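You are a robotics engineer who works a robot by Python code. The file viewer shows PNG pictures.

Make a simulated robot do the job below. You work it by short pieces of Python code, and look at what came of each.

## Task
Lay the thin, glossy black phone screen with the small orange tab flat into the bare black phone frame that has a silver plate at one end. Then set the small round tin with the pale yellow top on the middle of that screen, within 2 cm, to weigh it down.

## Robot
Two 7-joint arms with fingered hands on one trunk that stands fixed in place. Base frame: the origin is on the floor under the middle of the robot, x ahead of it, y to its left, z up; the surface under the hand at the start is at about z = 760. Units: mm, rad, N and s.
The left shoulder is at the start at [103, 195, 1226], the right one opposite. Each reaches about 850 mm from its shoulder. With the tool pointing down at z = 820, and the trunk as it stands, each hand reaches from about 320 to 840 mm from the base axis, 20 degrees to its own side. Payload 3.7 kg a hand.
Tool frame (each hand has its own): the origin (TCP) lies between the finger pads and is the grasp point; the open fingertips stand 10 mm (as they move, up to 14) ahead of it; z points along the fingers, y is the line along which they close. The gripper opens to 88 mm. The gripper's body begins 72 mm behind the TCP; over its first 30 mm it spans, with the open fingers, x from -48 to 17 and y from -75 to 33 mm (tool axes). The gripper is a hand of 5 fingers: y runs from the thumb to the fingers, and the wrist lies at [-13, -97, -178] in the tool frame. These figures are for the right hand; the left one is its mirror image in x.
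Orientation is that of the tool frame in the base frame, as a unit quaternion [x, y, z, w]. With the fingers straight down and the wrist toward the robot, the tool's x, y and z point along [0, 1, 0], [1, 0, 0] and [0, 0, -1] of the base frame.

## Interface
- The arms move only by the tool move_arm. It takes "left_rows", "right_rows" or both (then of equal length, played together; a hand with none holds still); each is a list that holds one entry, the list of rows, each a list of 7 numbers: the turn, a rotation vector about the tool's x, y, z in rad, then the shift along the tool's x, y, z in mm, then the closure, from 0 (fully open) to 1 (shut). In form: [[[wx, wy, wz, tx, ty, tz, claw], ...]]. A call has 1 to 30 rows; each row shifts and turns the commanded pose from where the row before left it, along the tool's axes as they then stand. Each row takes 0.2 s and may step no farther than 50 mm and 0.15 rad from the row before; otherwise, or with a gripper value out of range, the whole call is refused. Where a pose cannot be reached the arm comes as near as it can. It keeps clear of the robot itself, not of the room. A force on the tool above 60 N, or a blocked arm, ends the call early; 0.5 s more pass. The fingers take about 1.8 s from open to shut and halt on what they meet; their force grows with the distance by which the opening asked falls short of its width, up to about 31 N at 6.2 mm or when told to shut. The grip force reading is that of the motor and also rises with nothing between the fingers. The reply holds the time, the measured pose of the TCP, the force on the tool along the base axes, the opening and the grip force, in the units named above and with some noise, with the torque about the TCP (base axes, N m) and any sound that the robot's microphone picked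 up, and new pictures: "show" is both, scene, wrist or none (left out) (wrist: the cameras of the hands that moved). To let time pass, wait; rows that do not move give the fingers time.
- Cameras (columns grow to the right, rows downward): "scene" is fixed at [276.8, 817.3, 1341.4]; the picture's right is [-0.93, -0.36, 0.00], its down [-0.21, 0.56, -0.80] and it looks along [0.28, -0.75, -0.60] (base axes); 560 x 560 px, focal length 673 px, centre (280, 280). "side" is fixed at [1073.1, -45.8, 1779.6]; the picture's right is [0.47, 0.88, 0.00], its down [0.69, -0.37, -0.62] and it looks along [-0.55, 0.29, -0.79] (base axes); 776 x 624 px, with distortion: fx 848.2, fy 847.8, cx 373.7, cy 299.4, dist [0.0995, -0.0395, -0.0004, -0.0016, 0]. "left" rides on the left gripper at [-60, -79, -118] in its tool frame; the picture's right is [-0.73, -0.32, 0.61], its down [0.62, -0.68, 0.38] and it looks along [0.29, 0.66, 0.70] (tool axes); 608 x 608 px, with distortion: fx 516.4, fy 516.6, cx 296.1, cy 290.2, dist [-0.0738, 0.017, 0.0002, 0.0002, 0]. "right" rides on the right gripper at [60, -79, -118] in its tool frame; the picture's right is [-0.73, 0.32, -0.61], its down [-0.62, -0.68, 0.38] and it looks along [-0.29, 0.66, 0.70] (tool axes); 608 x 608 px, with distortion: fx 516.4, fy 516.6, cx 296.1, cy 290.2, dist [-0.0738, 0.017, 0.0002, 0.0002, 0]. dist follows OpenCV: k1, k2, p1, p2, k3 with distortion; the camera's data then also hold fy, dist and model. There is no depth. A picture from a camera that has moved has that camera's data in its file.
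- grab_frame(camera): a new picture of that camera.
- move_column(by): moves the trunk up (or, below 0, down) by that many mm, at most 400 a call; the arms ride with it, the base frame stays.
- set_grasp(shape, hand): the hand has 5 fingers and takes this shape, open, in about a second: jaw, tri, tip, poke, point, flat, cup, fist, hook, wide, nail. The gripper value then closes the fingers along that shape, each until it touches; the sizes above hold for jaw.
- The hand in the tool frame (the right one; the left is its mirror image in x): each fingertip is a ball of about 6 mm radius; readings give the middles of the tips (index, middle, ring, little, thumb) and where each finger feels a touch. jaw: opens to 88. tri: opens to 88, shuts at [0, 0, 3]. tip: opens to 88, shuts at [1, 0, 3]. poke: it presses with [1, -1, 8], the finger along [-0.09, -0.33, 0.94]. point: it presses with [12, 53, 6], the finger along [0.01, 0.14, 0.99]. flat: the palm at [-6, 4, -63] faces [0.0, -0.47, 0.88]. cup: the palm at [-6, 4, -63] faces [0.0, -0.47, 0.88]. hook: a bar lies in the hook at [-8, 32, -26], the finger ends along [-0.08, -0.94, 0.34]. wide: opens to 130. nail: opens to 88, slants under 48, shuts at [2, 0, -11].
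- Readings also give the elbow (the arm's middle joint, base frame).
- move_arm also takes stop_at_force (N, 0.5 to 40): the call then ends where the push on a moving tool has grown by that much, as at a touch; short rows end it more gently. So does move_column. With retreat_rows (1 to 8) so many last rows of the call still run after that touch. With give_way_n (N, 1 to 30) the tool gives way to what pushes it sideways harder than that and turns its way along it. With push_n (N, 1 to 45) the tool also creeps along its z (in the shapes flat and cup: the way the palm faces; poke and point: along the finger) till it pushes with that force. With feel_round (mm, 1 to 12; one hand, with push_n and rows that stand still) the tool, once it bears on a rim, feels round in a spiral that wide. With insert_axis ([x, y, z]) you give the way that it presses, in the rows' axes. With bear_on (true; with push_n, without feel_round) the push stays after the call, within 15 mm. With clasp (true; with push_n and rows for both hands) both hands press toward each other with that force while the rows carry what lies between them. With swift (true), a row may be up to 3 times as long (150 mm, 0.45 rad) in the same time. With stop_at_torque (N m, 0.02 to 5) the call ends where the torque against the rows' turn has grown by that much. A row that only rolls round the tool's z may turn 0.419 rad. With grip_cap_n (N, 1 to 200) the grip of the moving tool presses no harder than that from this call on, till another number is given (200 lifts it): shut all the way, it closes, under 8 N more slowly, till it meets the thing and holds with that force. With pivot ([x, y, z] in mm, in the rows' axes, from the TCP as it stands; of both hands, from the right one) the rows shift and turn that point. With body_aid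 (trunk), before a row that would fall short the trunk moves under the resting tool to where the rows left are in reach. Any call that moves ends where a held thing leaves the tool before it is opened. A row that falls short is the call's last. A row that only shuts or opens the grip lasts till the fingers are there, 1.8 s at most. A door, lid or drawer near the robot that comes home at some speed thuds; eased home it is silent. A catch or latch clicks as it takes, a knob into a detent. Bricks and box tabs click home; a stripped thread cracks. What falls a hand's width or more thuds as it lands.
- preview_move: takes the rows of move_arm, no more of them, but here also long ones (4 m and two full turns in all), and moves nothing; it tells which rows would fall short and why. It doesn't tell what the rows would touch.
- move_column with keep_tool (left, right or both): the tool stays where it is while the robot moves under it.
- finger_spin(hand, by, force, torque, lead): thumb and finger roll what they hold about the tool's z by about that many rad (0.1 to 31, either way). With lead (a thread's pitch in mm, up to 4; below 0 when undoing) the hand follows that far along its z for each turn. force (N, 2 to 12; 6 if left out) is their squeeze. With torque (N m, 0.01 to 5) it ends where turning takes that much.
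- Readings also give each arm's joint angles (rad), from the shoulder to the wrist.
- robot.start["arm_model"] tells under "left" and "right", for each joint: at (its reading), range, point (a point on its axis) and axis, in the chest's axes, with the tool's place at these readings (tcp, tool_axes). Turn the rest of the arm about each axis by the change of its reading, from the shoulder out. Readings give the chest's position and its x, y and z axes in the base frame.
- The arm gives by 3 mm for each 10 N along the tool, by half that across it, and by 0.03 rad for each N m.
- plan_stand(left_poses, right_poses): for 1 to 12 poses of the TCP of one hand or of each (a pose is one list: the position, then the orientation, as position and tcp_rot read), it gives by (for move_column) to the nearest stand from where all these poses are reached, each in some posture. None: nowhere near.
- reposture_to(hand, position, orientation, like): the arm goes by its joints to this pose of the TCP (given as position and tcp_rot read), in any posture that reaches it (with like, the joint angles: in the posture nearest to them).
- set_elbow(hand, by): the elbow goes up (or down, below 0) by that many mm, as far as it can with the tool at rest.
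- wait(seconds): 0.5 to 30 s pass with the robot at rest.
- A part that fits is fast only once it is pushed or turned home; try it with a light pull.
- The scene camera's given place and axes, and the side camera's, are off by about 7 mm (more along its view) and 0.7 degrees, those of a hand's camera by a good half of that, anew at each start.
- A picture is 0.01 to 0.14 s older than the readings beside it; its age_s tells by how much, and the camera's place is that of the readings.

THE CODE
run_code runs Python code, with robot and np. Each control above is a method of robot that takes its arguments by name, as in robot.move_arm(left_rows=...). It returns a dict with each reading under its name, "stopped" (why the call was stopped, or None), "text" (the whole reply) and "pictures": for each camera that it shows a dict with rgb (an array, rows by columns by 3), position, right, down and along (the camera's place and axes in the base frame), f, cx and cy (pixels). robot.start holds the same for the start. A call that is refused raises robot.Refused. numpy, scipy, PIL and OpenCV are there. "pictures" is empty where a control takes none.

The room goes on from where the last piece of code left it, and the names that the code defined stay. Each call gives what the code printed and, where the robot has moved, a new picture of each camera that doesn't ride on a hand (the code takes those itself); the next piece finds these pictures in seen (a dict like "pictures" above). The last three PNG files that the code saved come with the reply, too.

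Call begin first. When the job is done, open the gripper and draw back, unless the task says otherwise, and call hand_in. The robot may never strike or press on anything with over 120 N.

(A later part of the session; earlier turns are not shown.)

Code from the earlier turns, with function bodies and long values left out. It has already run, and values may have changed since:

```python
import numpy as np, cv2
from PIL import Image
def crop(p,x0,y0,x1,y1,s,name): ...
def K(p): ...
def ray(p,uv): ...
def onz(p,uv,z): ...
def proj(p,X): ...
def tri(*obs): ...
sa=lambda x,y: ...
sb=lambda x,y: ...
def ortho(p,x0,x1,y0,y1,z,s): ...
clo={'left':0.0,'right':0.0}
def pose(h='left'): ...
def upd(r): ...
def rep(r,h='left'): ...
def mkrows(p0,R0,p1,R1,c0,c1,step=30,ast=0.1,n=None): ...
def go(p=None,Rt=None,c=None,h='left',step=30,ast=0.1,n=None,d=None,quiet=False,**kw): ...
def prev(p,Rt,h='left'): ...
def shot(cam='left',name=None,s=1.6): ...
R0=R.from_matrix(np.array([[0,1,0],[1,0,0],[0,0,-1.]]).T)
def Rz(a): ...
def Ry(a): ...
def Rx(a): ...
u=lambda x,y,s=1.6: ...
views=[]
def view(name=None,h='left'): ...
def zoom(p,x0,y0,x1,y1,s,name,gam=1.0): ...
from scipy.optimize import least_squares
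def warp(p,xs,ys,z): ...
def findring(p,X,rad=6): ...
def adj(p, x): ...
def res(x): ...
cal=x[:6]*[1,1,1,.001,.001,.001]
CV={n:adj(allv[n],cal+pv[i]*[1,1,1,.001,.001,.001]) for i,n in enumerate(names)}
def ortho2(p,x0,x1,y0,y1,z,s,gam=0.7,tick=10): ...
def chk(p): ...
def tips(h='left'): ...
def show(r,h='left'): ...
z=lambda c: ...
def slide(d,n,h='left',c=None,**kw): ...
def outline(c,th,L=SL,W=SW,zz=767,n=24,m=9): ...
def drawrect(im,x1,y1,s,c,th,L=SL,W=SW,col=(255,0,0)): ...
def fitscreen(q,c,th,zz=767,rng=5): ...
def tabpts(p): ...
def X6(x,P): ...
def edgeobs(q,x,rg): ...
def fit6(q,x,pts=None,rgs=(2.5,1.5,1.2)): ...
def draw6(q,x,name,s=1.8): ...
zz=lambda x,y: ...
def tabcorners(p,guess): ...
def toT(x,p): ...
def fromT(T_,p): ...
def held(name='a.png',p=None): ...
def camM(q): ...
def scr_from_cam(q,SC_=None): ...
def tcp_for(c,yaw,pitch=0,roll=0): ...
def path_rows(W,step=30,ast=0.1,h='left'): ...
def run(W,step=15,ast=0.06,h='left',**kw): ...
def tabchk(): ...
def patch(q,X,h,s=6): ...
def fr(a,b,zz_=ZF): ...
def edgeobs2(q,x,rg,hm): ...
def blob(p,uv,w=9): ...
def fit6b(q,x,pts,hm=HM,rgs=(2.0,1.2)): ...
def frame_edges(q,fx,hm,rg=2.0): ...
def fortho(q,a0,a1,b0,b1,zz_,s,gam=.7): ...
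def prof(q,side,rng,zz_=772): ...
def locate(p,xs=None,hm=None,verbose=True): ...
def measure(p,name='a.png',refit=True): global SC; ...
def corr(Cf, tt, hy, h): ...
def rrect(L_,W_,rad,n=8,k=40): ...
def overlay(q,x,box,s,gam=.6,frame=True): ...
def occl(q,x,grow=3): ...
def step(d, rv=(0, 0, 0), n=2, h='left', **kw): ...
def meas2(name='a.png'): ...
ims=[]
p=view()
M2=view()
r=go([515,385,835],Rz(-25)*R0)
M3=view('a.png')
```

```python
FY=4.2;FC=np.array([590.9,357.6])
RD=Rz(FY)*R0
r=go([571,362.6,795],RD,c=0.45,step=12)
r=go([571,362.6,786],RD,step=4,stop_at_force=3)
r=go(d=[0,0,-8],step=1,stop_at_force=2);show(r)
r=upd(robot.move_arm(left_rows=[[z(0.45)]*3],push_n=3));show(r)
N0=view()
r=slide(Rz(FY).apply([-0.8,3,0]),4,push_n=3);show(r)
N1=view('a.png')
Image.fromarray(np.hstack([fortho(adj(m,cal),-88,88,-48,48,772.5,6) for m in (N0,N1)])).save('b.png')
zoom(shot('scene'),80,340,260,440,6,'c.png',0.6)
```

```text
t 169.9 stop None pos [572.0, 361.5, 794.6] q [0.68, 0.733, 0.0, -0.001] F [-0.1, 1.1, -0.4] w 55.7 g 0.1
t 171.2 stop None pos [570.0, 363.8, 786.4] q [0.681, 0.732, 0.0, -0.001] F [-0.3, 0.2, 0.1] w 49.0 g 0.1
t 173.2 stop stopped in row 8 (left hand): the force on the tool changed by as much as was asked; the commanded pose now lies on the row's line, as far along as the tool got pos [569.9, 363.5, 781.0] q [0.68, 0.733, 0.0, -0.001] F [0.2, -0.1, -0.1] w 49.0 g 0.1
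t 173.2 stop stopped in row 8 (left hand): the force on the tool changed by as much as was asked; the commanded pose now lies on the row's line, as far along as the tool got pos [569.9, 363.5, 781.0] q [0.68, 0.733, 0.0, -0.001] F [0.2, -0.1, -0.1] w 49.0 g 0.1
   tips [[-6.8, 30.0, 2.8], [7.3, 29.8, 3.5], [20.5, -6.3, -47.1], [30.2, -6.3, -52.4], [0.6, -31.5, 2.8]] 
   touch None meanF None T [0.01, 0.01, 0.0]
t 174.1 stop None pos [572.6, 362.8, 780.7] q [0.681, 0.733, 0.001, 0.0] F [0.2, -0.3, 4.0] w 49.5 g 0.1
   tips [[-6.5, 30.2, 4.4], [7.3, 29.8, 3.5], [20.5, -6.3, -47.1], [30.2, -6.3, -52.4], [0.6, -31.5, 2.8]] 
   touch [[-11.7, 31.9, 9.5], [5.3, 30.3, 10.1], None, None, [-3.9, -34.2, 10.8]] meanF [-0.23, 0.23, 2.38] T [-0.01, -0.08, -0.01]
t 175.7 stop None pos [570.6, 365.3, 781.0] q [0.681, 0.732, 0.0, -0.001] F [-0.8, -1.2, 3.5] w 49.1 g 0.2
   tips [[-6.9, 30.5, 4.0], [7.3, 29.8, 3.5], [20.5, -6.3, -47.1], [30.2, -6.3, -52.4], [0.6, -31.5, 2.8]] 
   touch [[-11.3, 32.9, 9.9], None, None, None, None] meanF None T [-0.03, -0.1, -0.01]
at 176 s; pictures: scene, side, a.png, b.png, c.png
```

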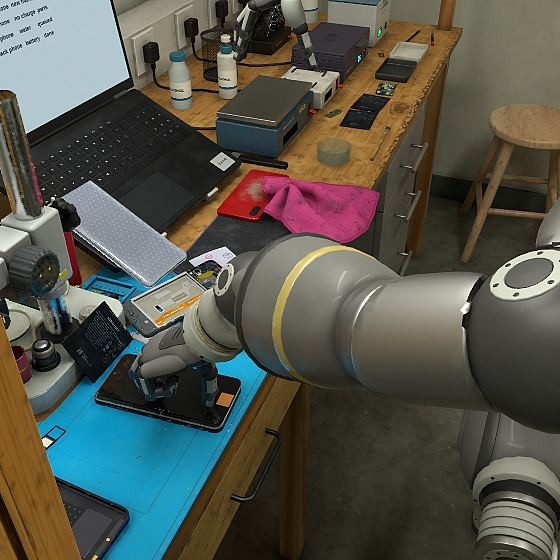

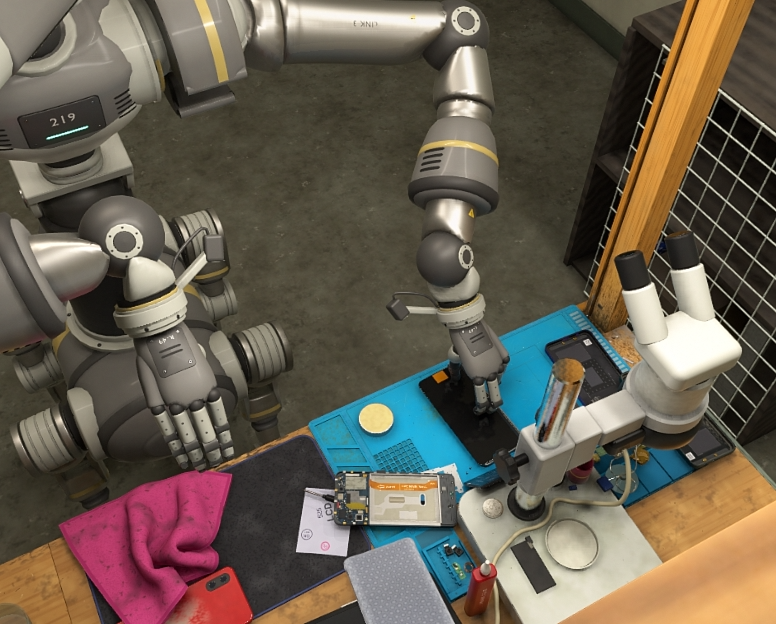

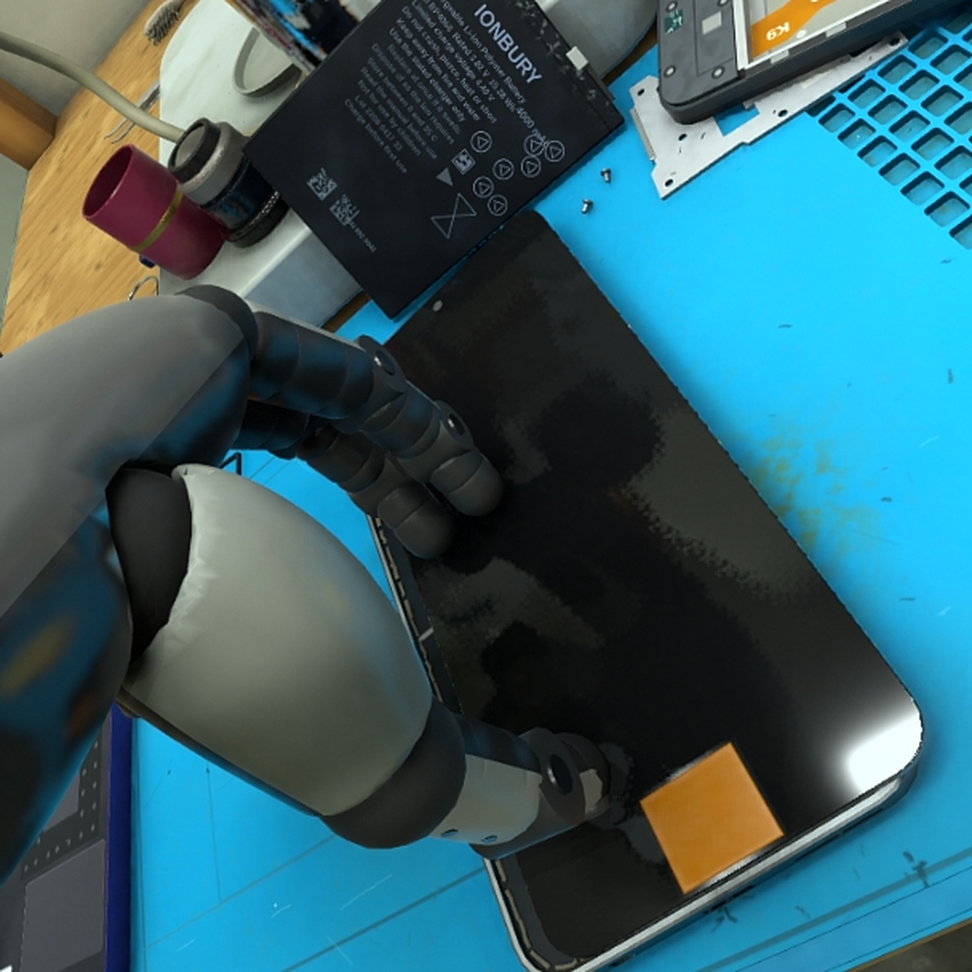

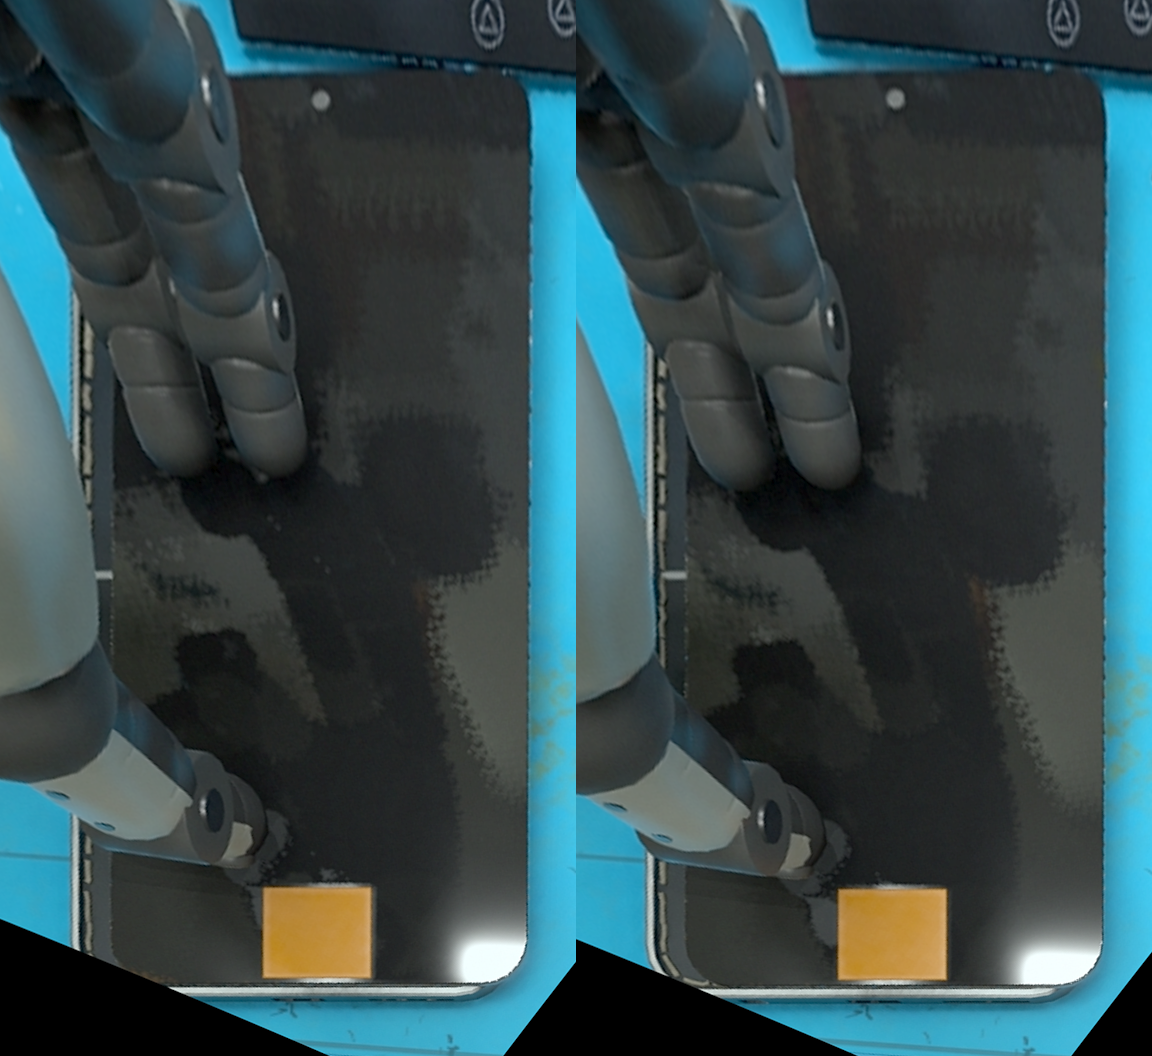

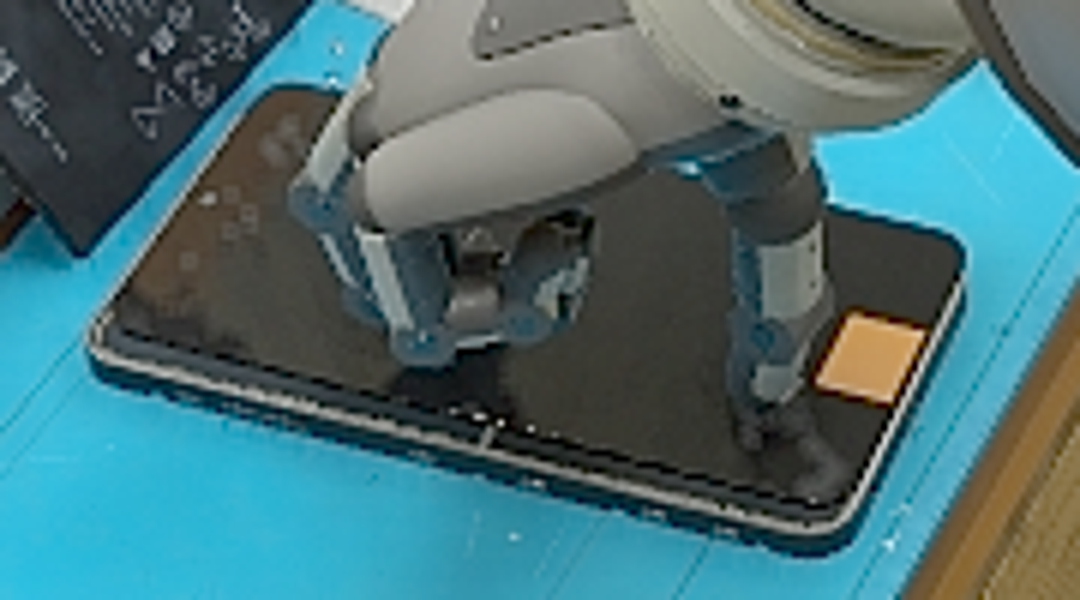

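```python
r=go(d=[0,0,18],step=6)
RE=Rz(FY-90)*R0
r=run([([580,360,802],Rz(FY-45)*R0),(fr(0,0.5,798),RE)],step=15,ast=0.09)
r=go(c=0.0,n=2);show(r);print(r['left_elbow'],r['left_joint angles'])
r=go(fr(0,0.5,786),RE,step=4,stop_at_force=3)
N2=view('a.png');print(Rz(-FY).apply(tips()[[0,1,4]]-[*FC,0]))
Image.fromarray(fortho(adj(N2,cal),-88,88,-60,60,773,6)).save('b.png')
```

```text
t 177.3 stop None pos [568.5, 366.7, 798.7] q [0.681, 0.732, -0.001, 0.0] F [0.2, 0.7, -0.9] w 49.7 g 0.0
t 187.2 stop None pos [591.6, 357.4, 797.6] q [0.999, 0.036, 0.002, 0.002] F [0.0, -0.2, 0.1] w 82.4 g 0.1
t 187.2 stop None pos [591.6, 357.4, 797.6] q [0.999, 0.036, 0.002, 0.002] F [0.0, -0.2, 0.1] w 82.4 g 0.1
   tips [[-7.6, 48.9, 3.1], [6.4, 48.9, 2.5], [20.5, -6.3, -47.1], [30.2, -6.3, -52.4], [0.3, -49.9, 1.8]] 
   touch None meanF [-0.08, 0.05, 0.03] T [0.0, 0.03, 0.0]
[305.2, 481.3, 1075.6] [1.401, 1.122, -1.354, 1.314, 2.107, -1.155, -1.564]
t 188.2 stop None pos [591.6, 359.5, 784.2] q [0.999, 0.036, 0.0, -0.002] F [0.3, -0.1, 0.8] w 82.4 g 0.0
[[ -6.6 -47.2 781.2]
 [  7.4 -47.3 781.8]
 [  1.4  51.5 782.9]]
at 189 s; pictures: scene, side, a.png, b.png
```

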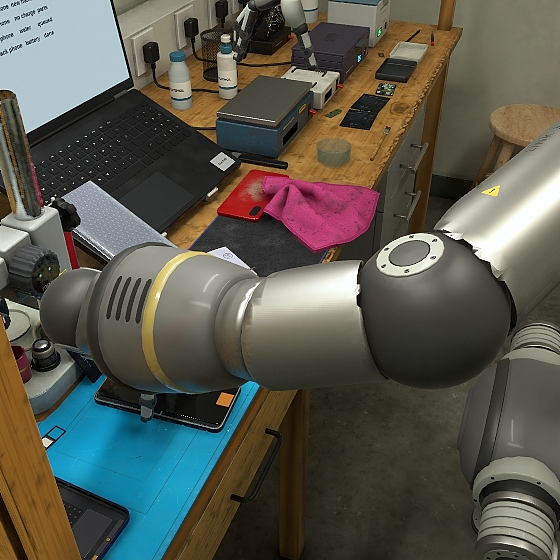

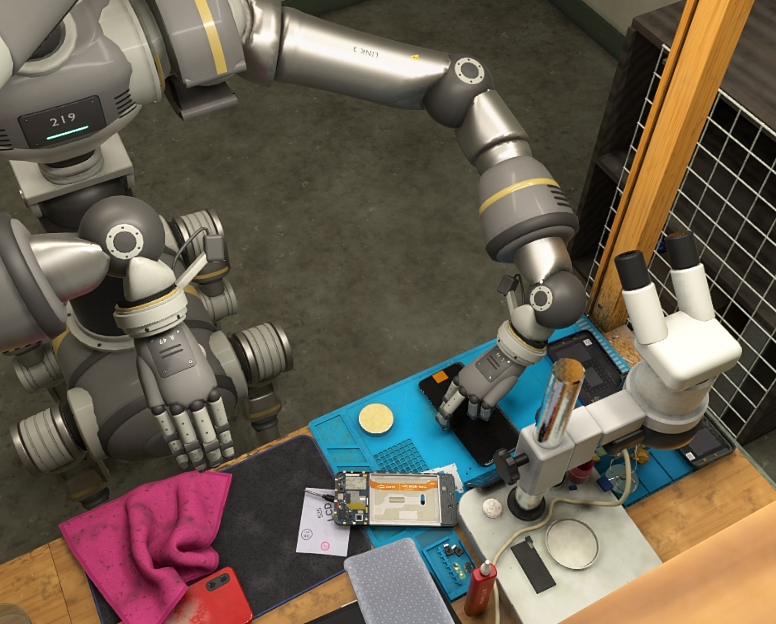

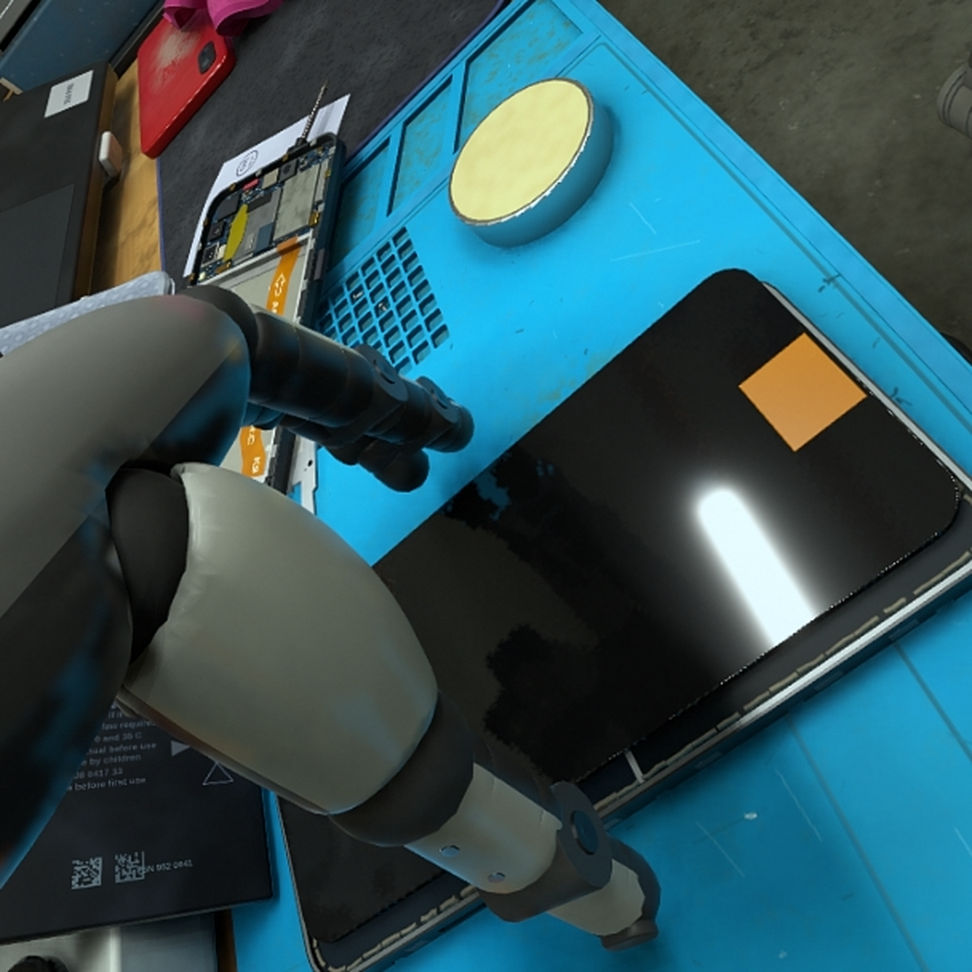

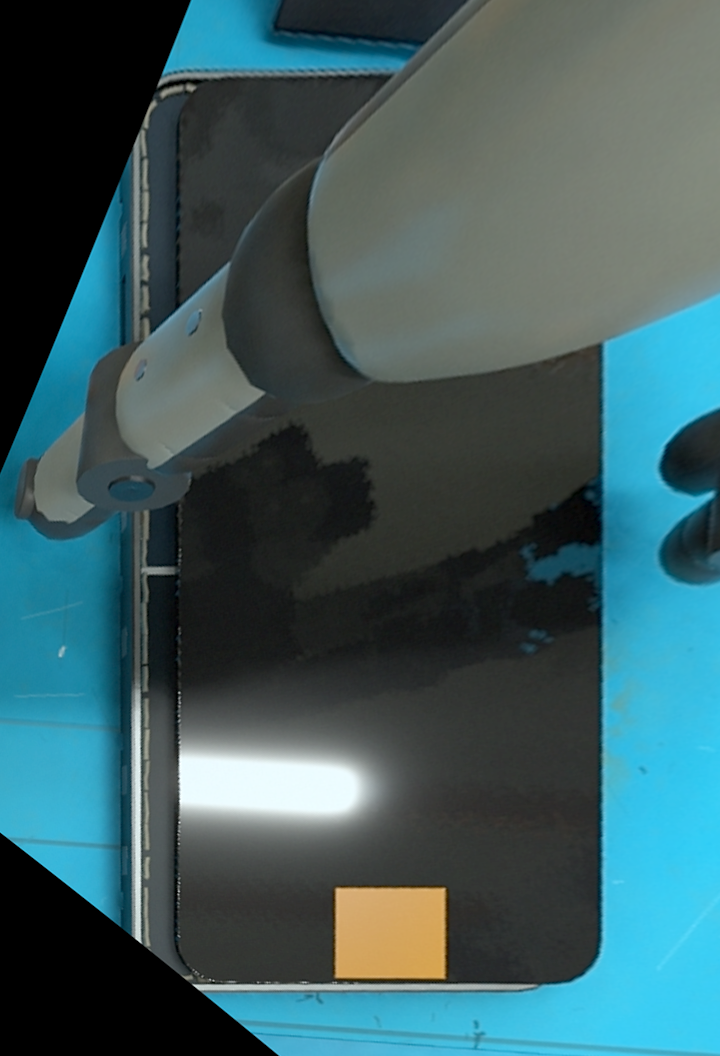

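```python
r=step([0,-0.5,-5.6],n=5,stop_at_force=2);show(r)
N3=view()
r=step([0,5,0],n=8,stop_at_force=2.5);show(r)
N4=view('a.png');print(Rz(-FY).apply(tips()[[0,1,4]]-[*FC,0]))
Image.fromarray(np.hstack([fortho(adj(m,cal),-88,88,-55,48,773,6) for m in (N3,N4)])).save('b.png')
```

```text
t 190.1 stop None pos [592.0, 358.1, 780.7] q [0.999, 0.036, 0.0, -0.002] F [0.2, -0.2, 0.3] w 82.4 g 0.1
   tips [[-7.6, 48.9, 3.1], [6.4, 48.9, 2.5], [20.5, -6.3, -47.1], [30.2, -6.3, -52.4], [0.3, -49.9, 1.8]] 
   touch None meanF None T [-0.02, 0.04, 0.02]
t 192.4 stop None pos [591.6, 363.1, 780.3] q [0.999, 0.036, 0.0, -0.002] F [-1.0, -0.2, 0.7] w 82.4 g 0.2
   tips [[-7.6, 48.9, 3.1], [6.4, 48.9, 2.5], [20.5, -6.3, -47.1], [30.2, -6.3, -52.4], [0.3, -49.9, 1.8]] 
   touch None meanF None T [0.01, 0.01, 0.01]
[[ -6.7 -43.3 777. ]
 [  7.3 -43.4 777.6]
 [  1.4  55.4 778.7]]
at 193 s; pictures: scene, side, a.png, b.png
```

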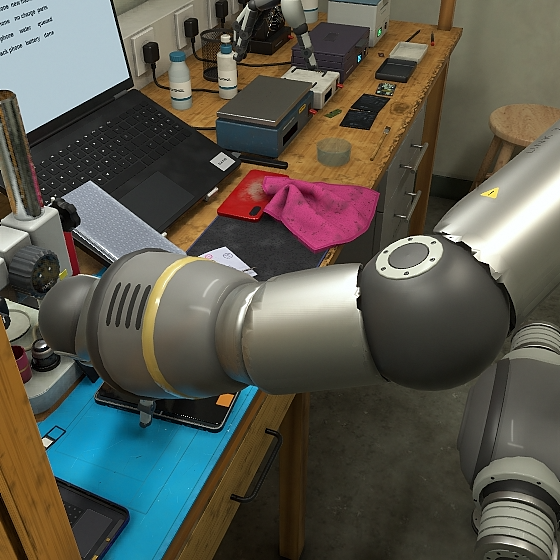

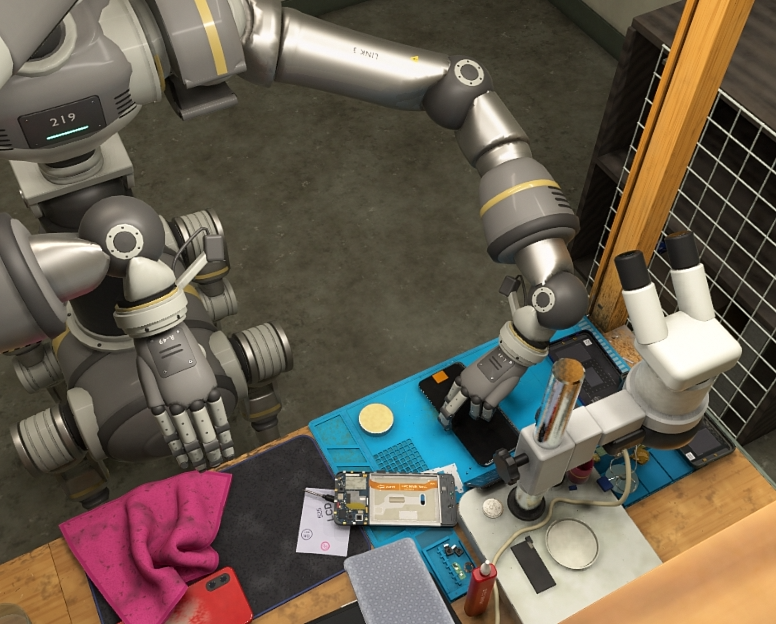

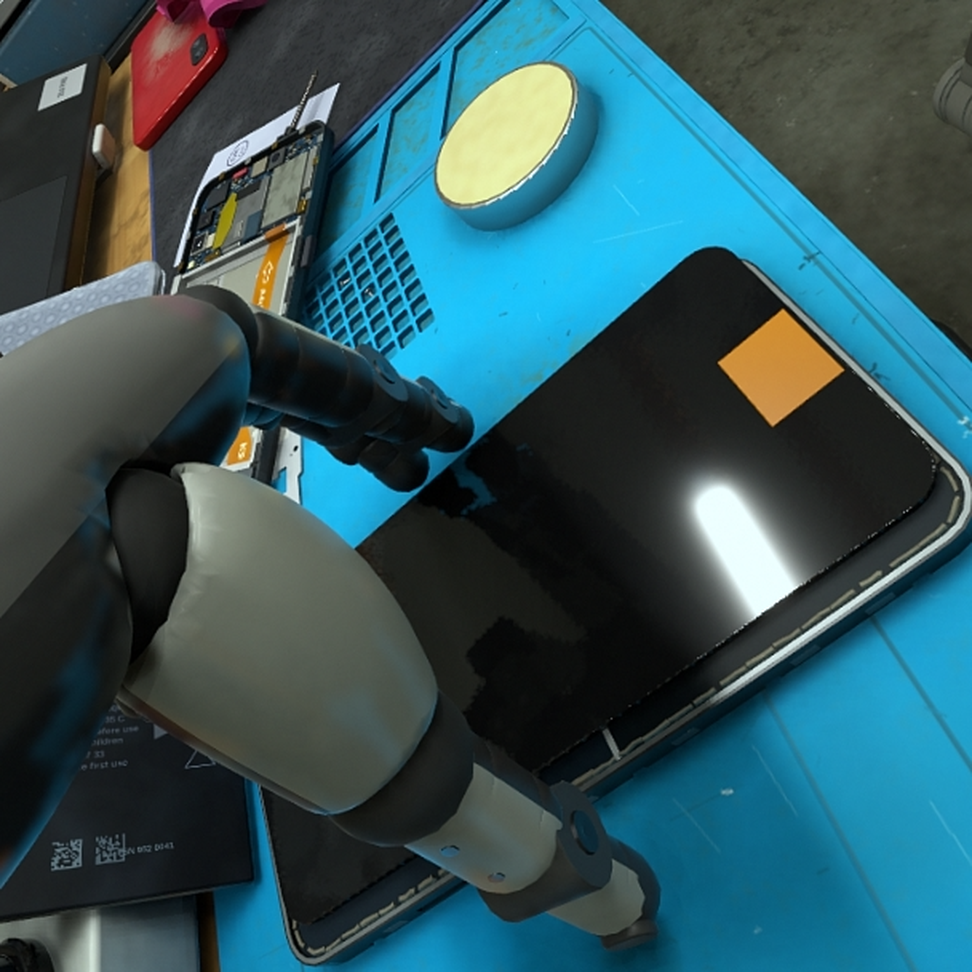

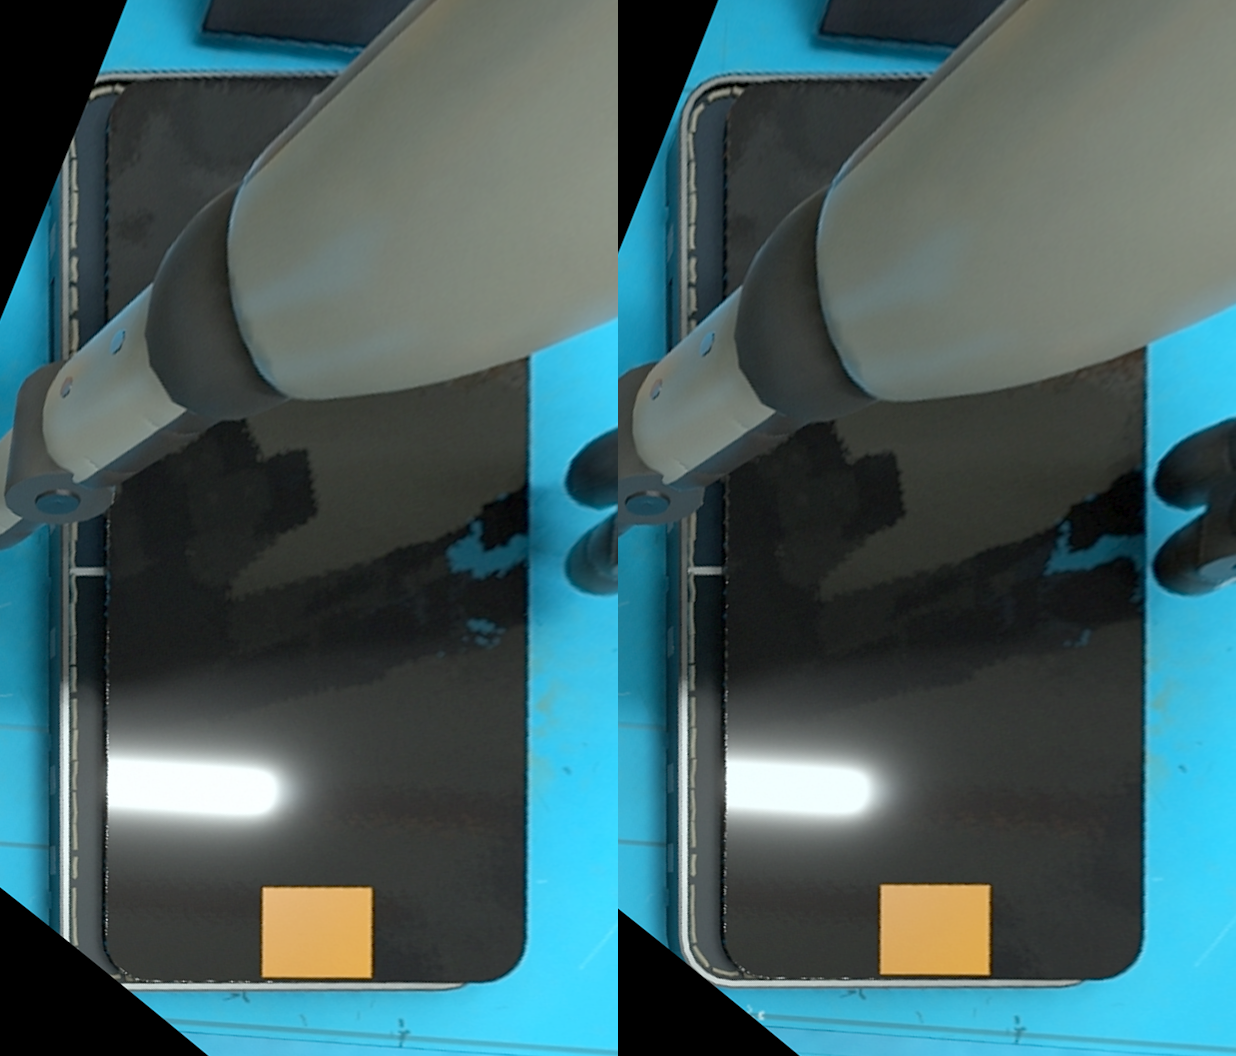

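```python
CAMT=np.mean([v['R'].inv().apply(v['position']-v['tcp']) for v in views],0);print(CAMT)
def tcp2(v): return v['position']-v['R'].apply(CAMT)
for v in (N0,N1,N2,N3,N4): print(v['tcp'],tcp2(v))
r=step([0,-0.5,-2.3],n=3,stop_at_force=2);show(r)
N5=view();print(N5['tcp'],tcp2(N5))
r=step([0,4,0],n=6,stop_at_force=2.5);show(r)
N6=view('a.png');print(N6['tcp'],tcp2(N6))
Image.fromarray(np.hstack([fortho(adj(m,cal),-88,88,-55,48,773,6) for m in (N5,N6)])).save('b.png')
```

```text
[ -60.2  -79.8 -119.3]
[572.6 362.8 780.6] [570.7 364.  780.8]
[570.3 365.7 780.8] [568.6 366.8 781.3]
[591.8 359.3 784.5] [590.5 358.8 785.4]
[592.  358.1 780.7] [590.4 357.3 780.4]
[591.5 363.2 780.3] [590.3 362.  779.7]
t 193.8 stop None pos [590.9, 362.2, 779.3] q [0.999, 0.036, 0.0, -0.002] F [0.4, 0.4, 0.1] w 82.4 g 0.1
   tips [[-7.6, 48.9, 3.1], [7.6, 49.0, 2.8], [20.5, -6.3, -47.1], [30.2, -6.3, -52.4], [0.3, -49.9, 1.8]] 
   touch None meanF None T [-0.02, -0.03, -0.01]
[590.8 362.3 779.2] [589.7 362.3 779.3]
t 195.9 stop None pos [591.4, 367.2, 778.5] q [0.999, 0.036, 0.0, -0.002] F [0.1, 0.3, 0.0] w 82.0 g 0.1
   tips [[-7.7, 48.3, 3.1], [7.6, 49.0, 2.8], [20.5, -6.3, -47.1], [30.2, -6.3, -52.4], [0.3, -49.9, 1.8]] 
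   touch None meanF None T [0.01, -0.01, -0.02]
[591.5 367.1 778.5] [590.4 366.6 779.3]
at 197 s; pictures: scene, side, a.png, b.png
```

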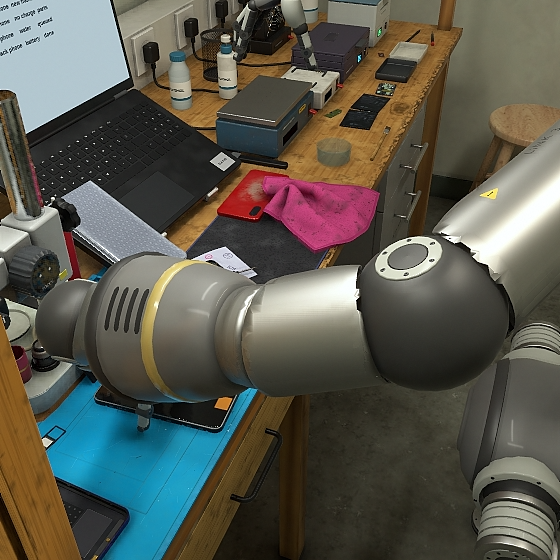

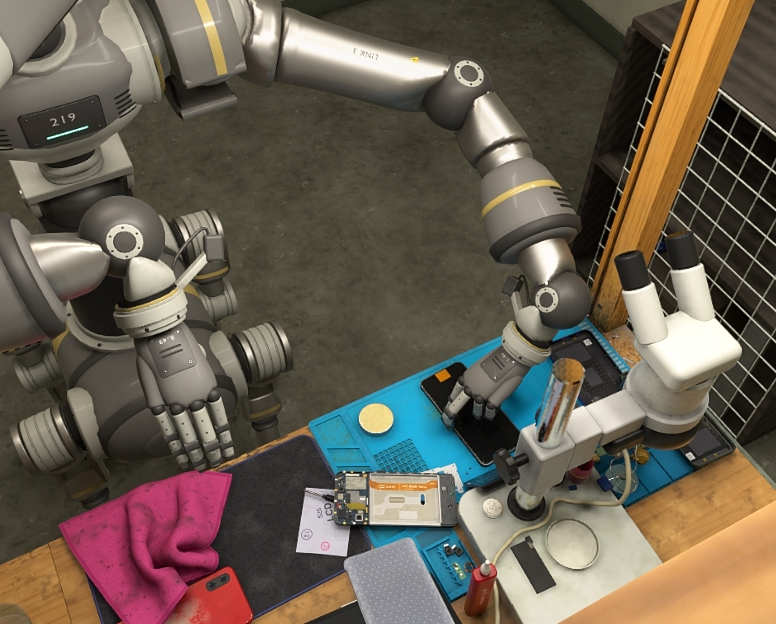

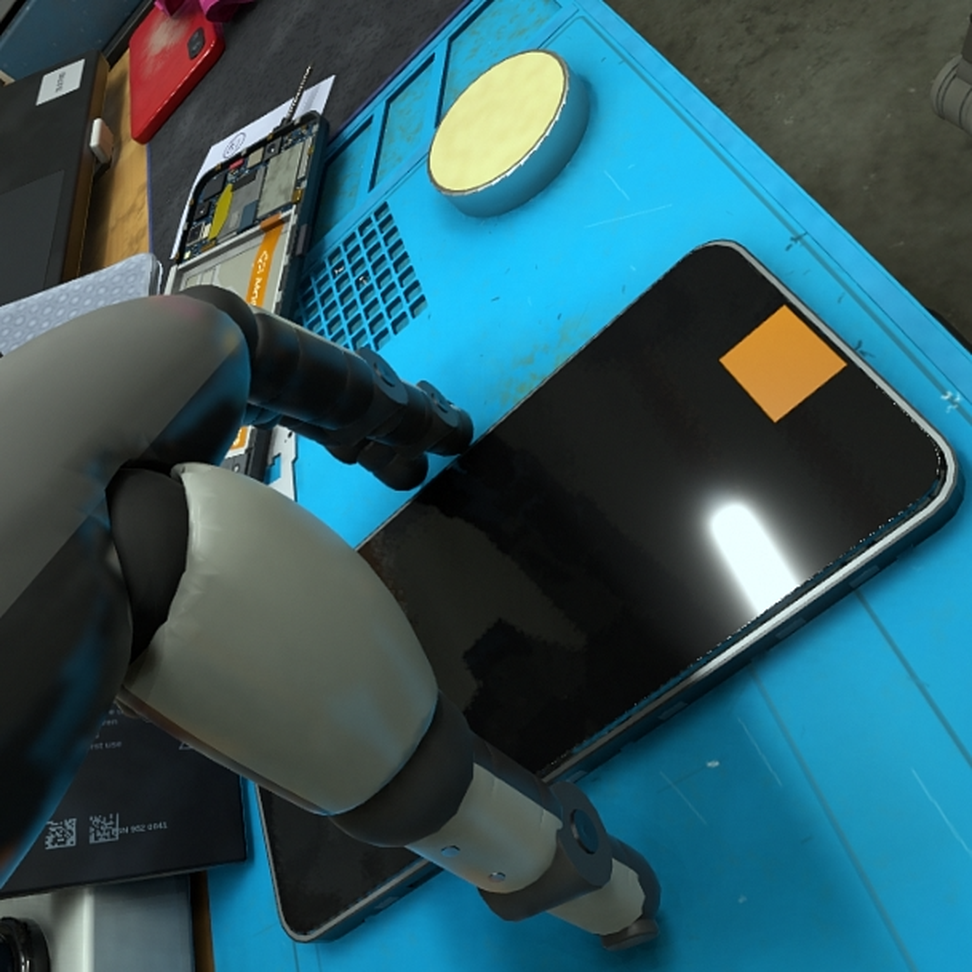

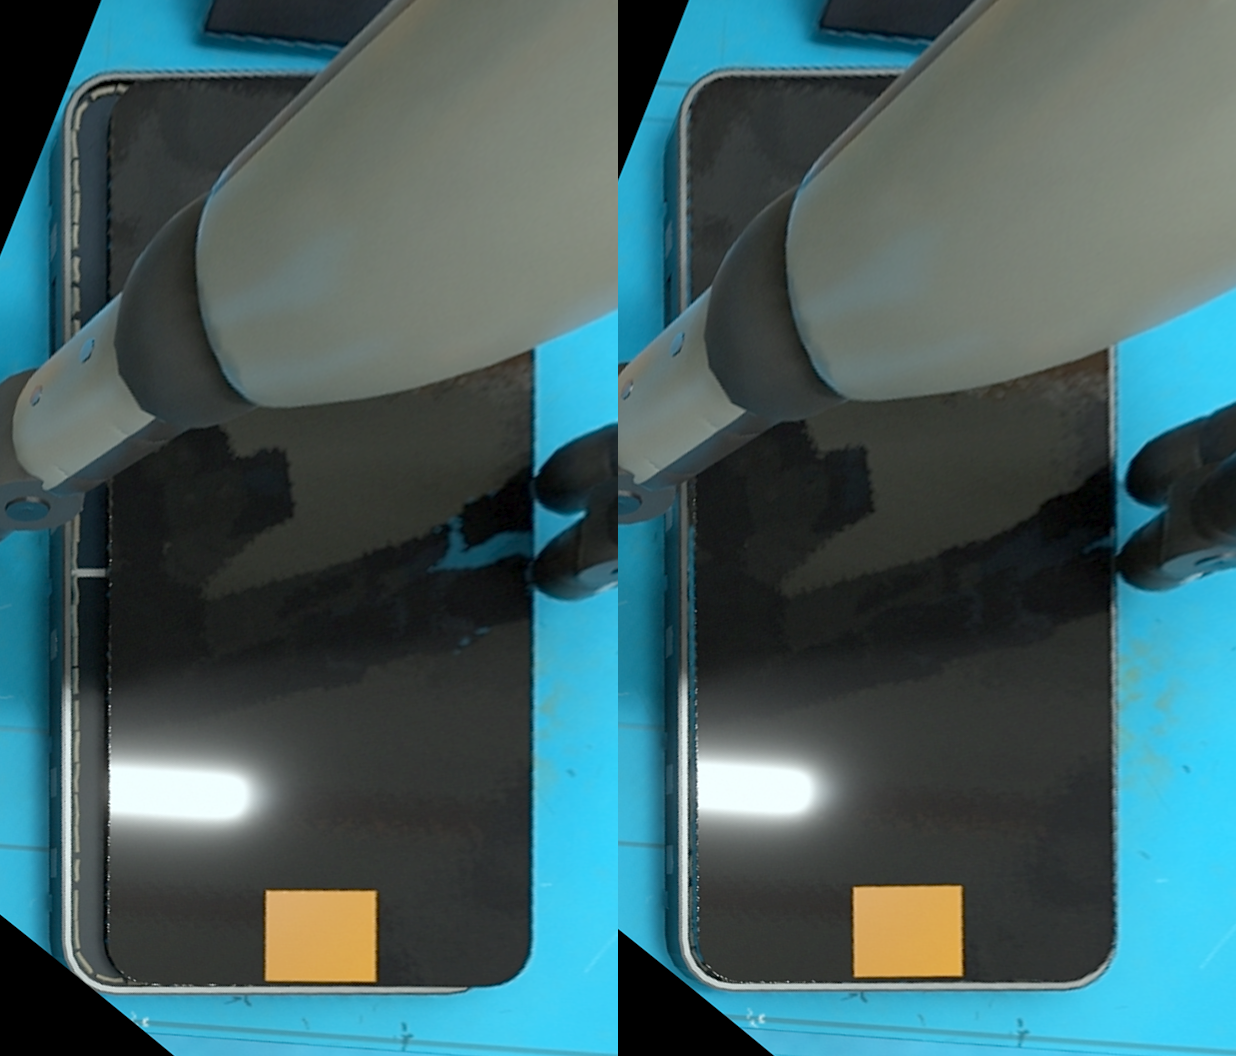

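```python
r=step([0,-1.5,4],n=2)
r=go(d=[0,0,22],step=8)
r=run([([570,350,815],Rz(-45)*R0),([560,335,812],R0)],step=15,ast=0.09);rep(r)
O1=view('a.png')
r=go([590,345,815],Rz(25)*R0);O2=view()
Image.fromarray(np.hstack([fortho(adj(m,cal),-88,88,-46,46,772.3,6) for m in (O1,O2)])).save('b.png')
zoom(shot('scene'),80,340,260,440,6,'c.png',0.6)
```

```text
t 198.2 stop None pos [591.4, 365.6, 805.1] q [0.999, 0.036, 0.0, -0.003] F [0.4, 0.2, -0.4] w 82.0 g 0.1
t 202.0 stop None pos [560.1, 332.8, 811.6] q [0.705, 0.709, -0.001, 0.003] F [-0.1, 0.1, 0.5] w 82.0 g 0.1
t 203.9 stop None pos [589.7, 345.6, 814.9] q [0.537, 0.843, 0.0, -0.003] F [-0.1, 0.1, 0.6] w 82.0 g 0.1
at 204 s; pictures: scene, side, a.png, b.png, c.png
```

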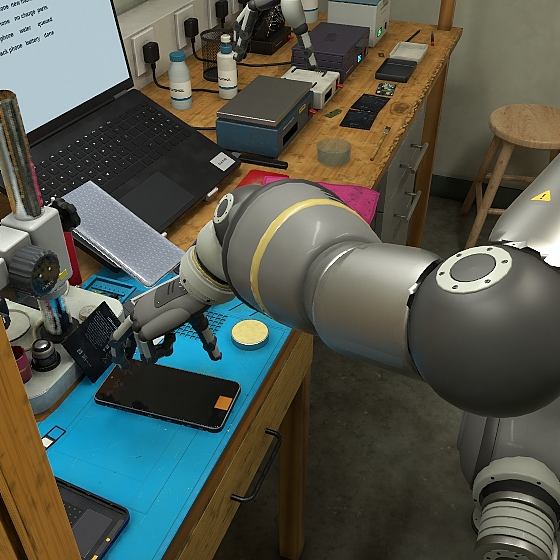

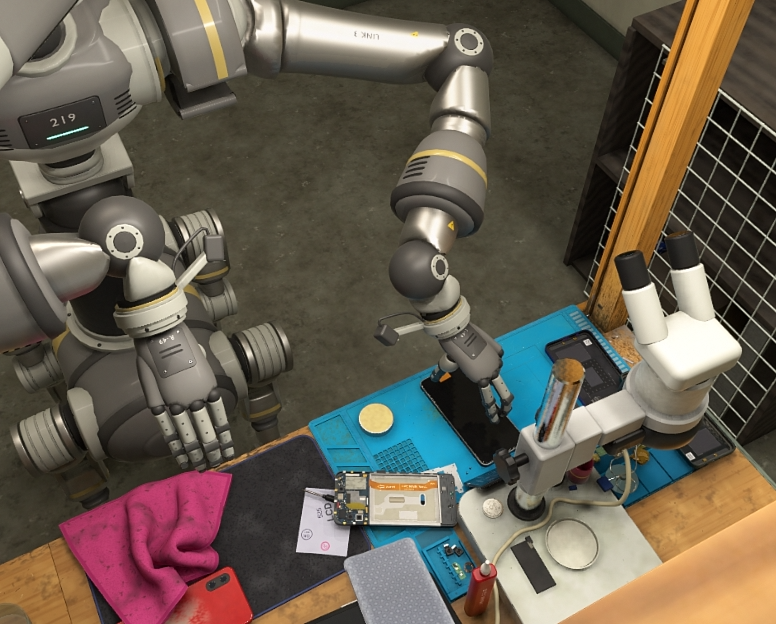

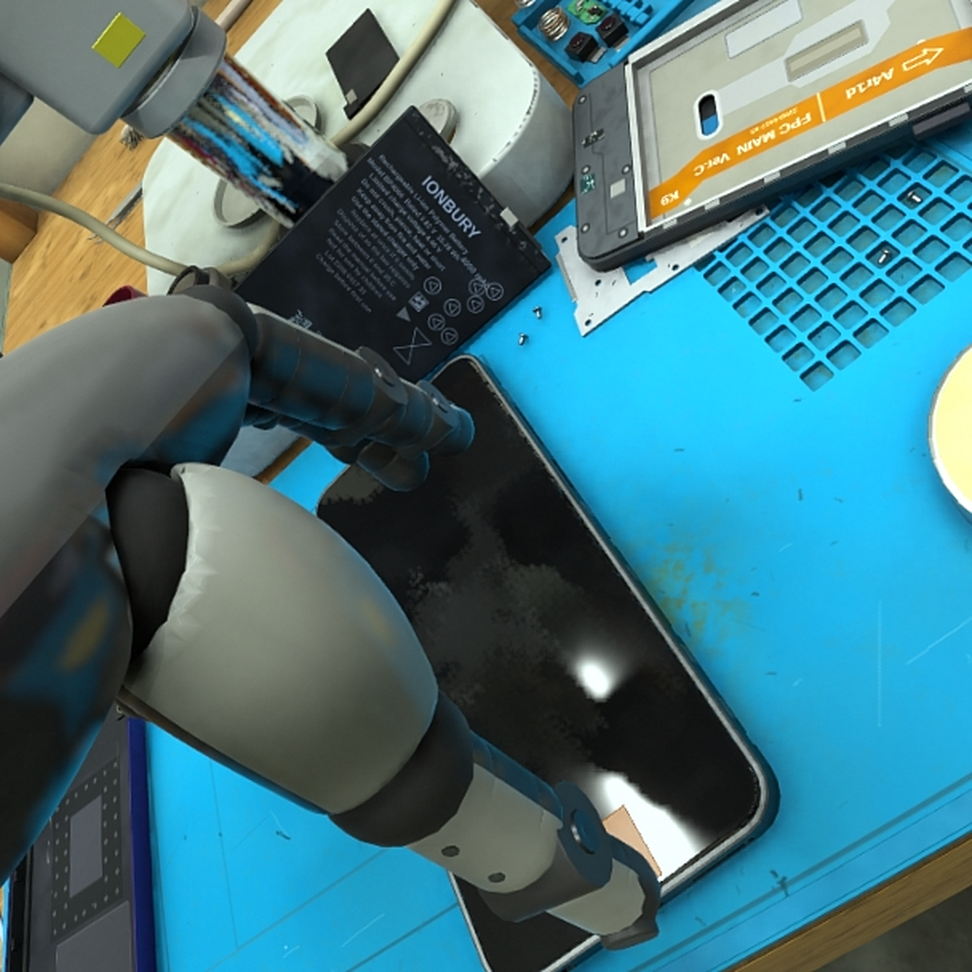

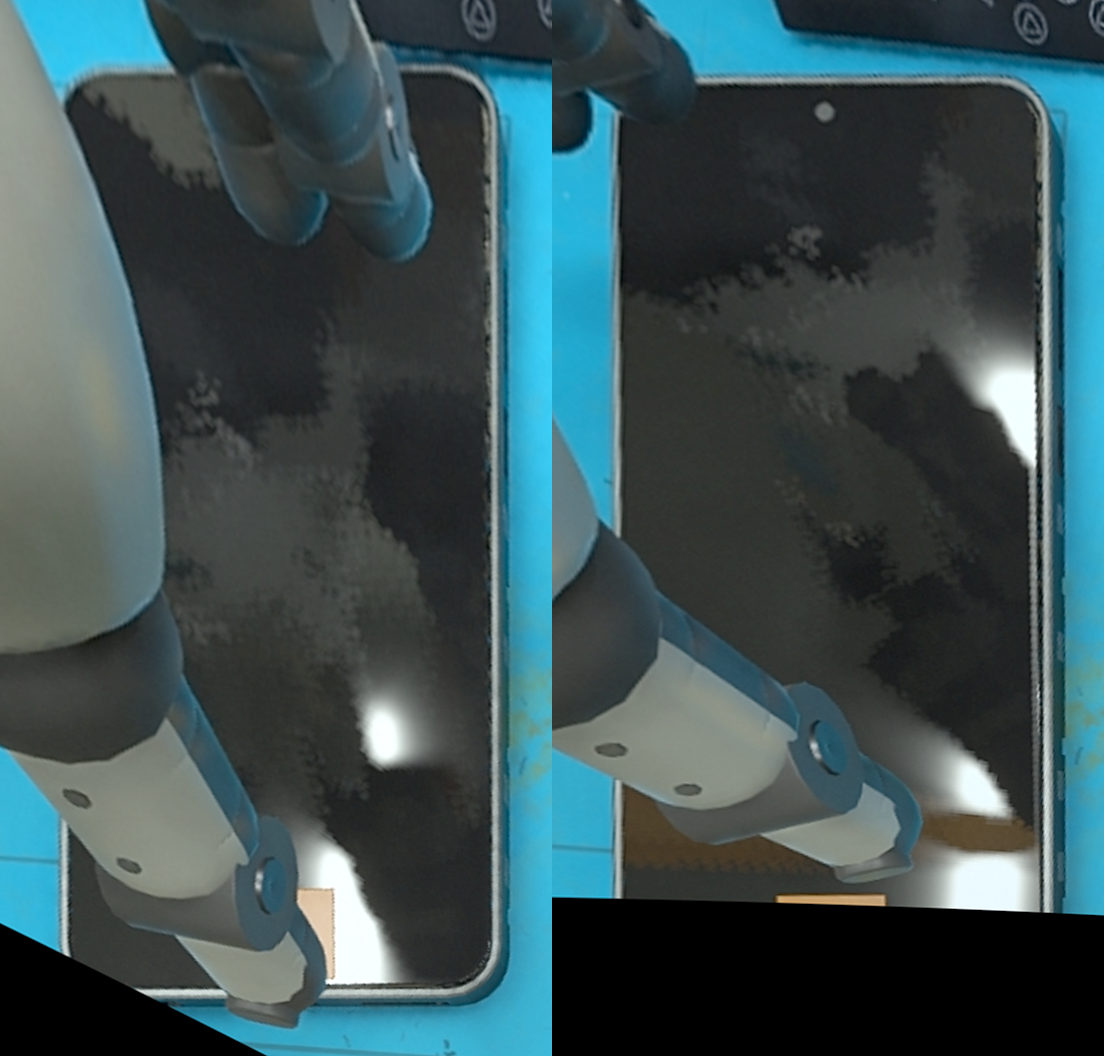

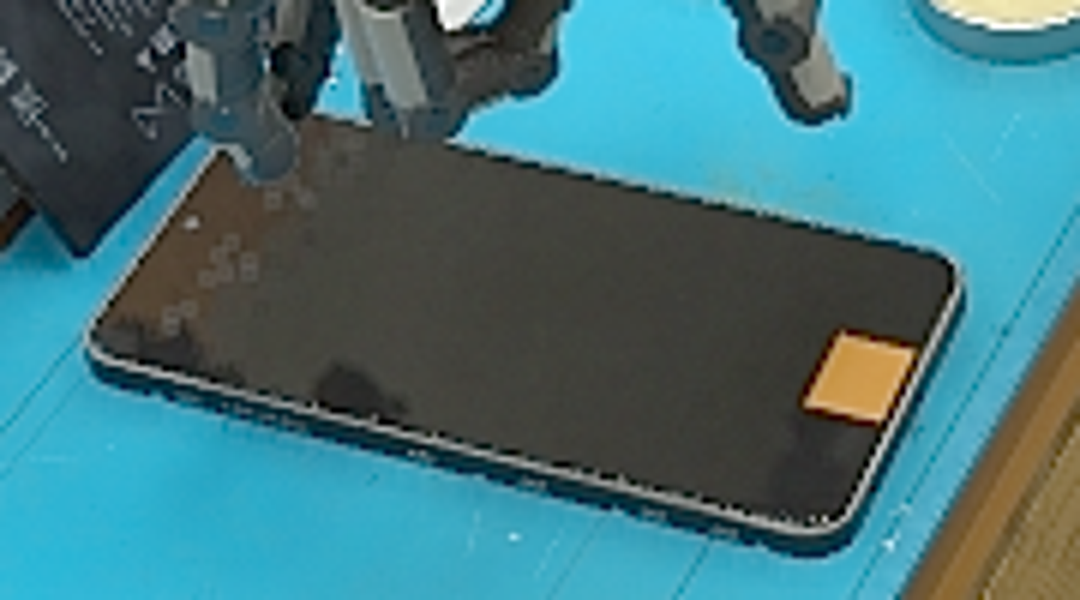

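```python
r=run([([520,360,830],R0),([488,372,812],Ry(-38)*R0)],step=15,ast=0.09);rep(r)
O3=view();zoom(O3,290,200,608,500,3.4,'a.png',0.6)
r=run([([490,370,850],R0),([500,385,860],Rz(-20)*R0)],step=15,ast=0.09);O4=view('b.png')
def tinfit(cams):
    obs=[]
    for qq in cams:
        hsv=cv2.cvtColor(qq['rgb'],cv2.COLOR_RGB2HSV);m=((hsv[...,0]>20)&(hsv[...,0]<42)&(hsv[...,1]>50)&(hsv[...,1]<150)&(hsv[...,2]>190)).astype(np.uint8)
        m=cv2.morphologyEx(m,cv2.MORPH_OPEN,np.ones((3,3)))
        ct=max(cv2.findContours(m,cv2.RETR_EXTERNAL,cv2.CHAIN_APPROX_NONE)[0],key=cv2.contourArea)[:,0].astype(float)
        ct=ct[(ct.min(1)>2)&(ct.max(1)<605)][::4];obs.append([ray(qq,c) for c in ct])
    O=np.array([o for ob in obs for o,v in ob]);V=np.array([v for ob in obs for o,v in ob])
    def f(y):
        Pp=O+V*((y[2]-O[:,2])/V[:,2])[:,None];return np.hypot(Pp[:,0]-y[0],Pp[:,1]-y[1])-y[3]
    s=least_squares(f,[548,230,779,22],loss='soft_l1');return s.x,np.median(abs(s.fun))
print(tinfit([CV[n] for n in ('L1','L3','V3','V4','V5')]));print(tinfit([adj(v,cal) for v in (M3,N2,N6,O4)]))
Image.fromarray(ortho2(CV['V4'],495,640,170,320,779,6)).save('c.png')
```

```text
t 207.3 stop None pos [488.9, 374.6, 812.4] q [0.67, 0.667, 0.232, 0.228] F [0.2, -0.4, -0.7] w 82.0 g 0.0
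(array([541.9, 235.5, 776.5,  21.9]), np.float64(0.2033975377141104))
(array([542.3, 235.4, 776.2,  22.1]), np.float64(0.23101446725069863))
at 211 s; pictures: scene, side, a.png, b.png, c.png
```

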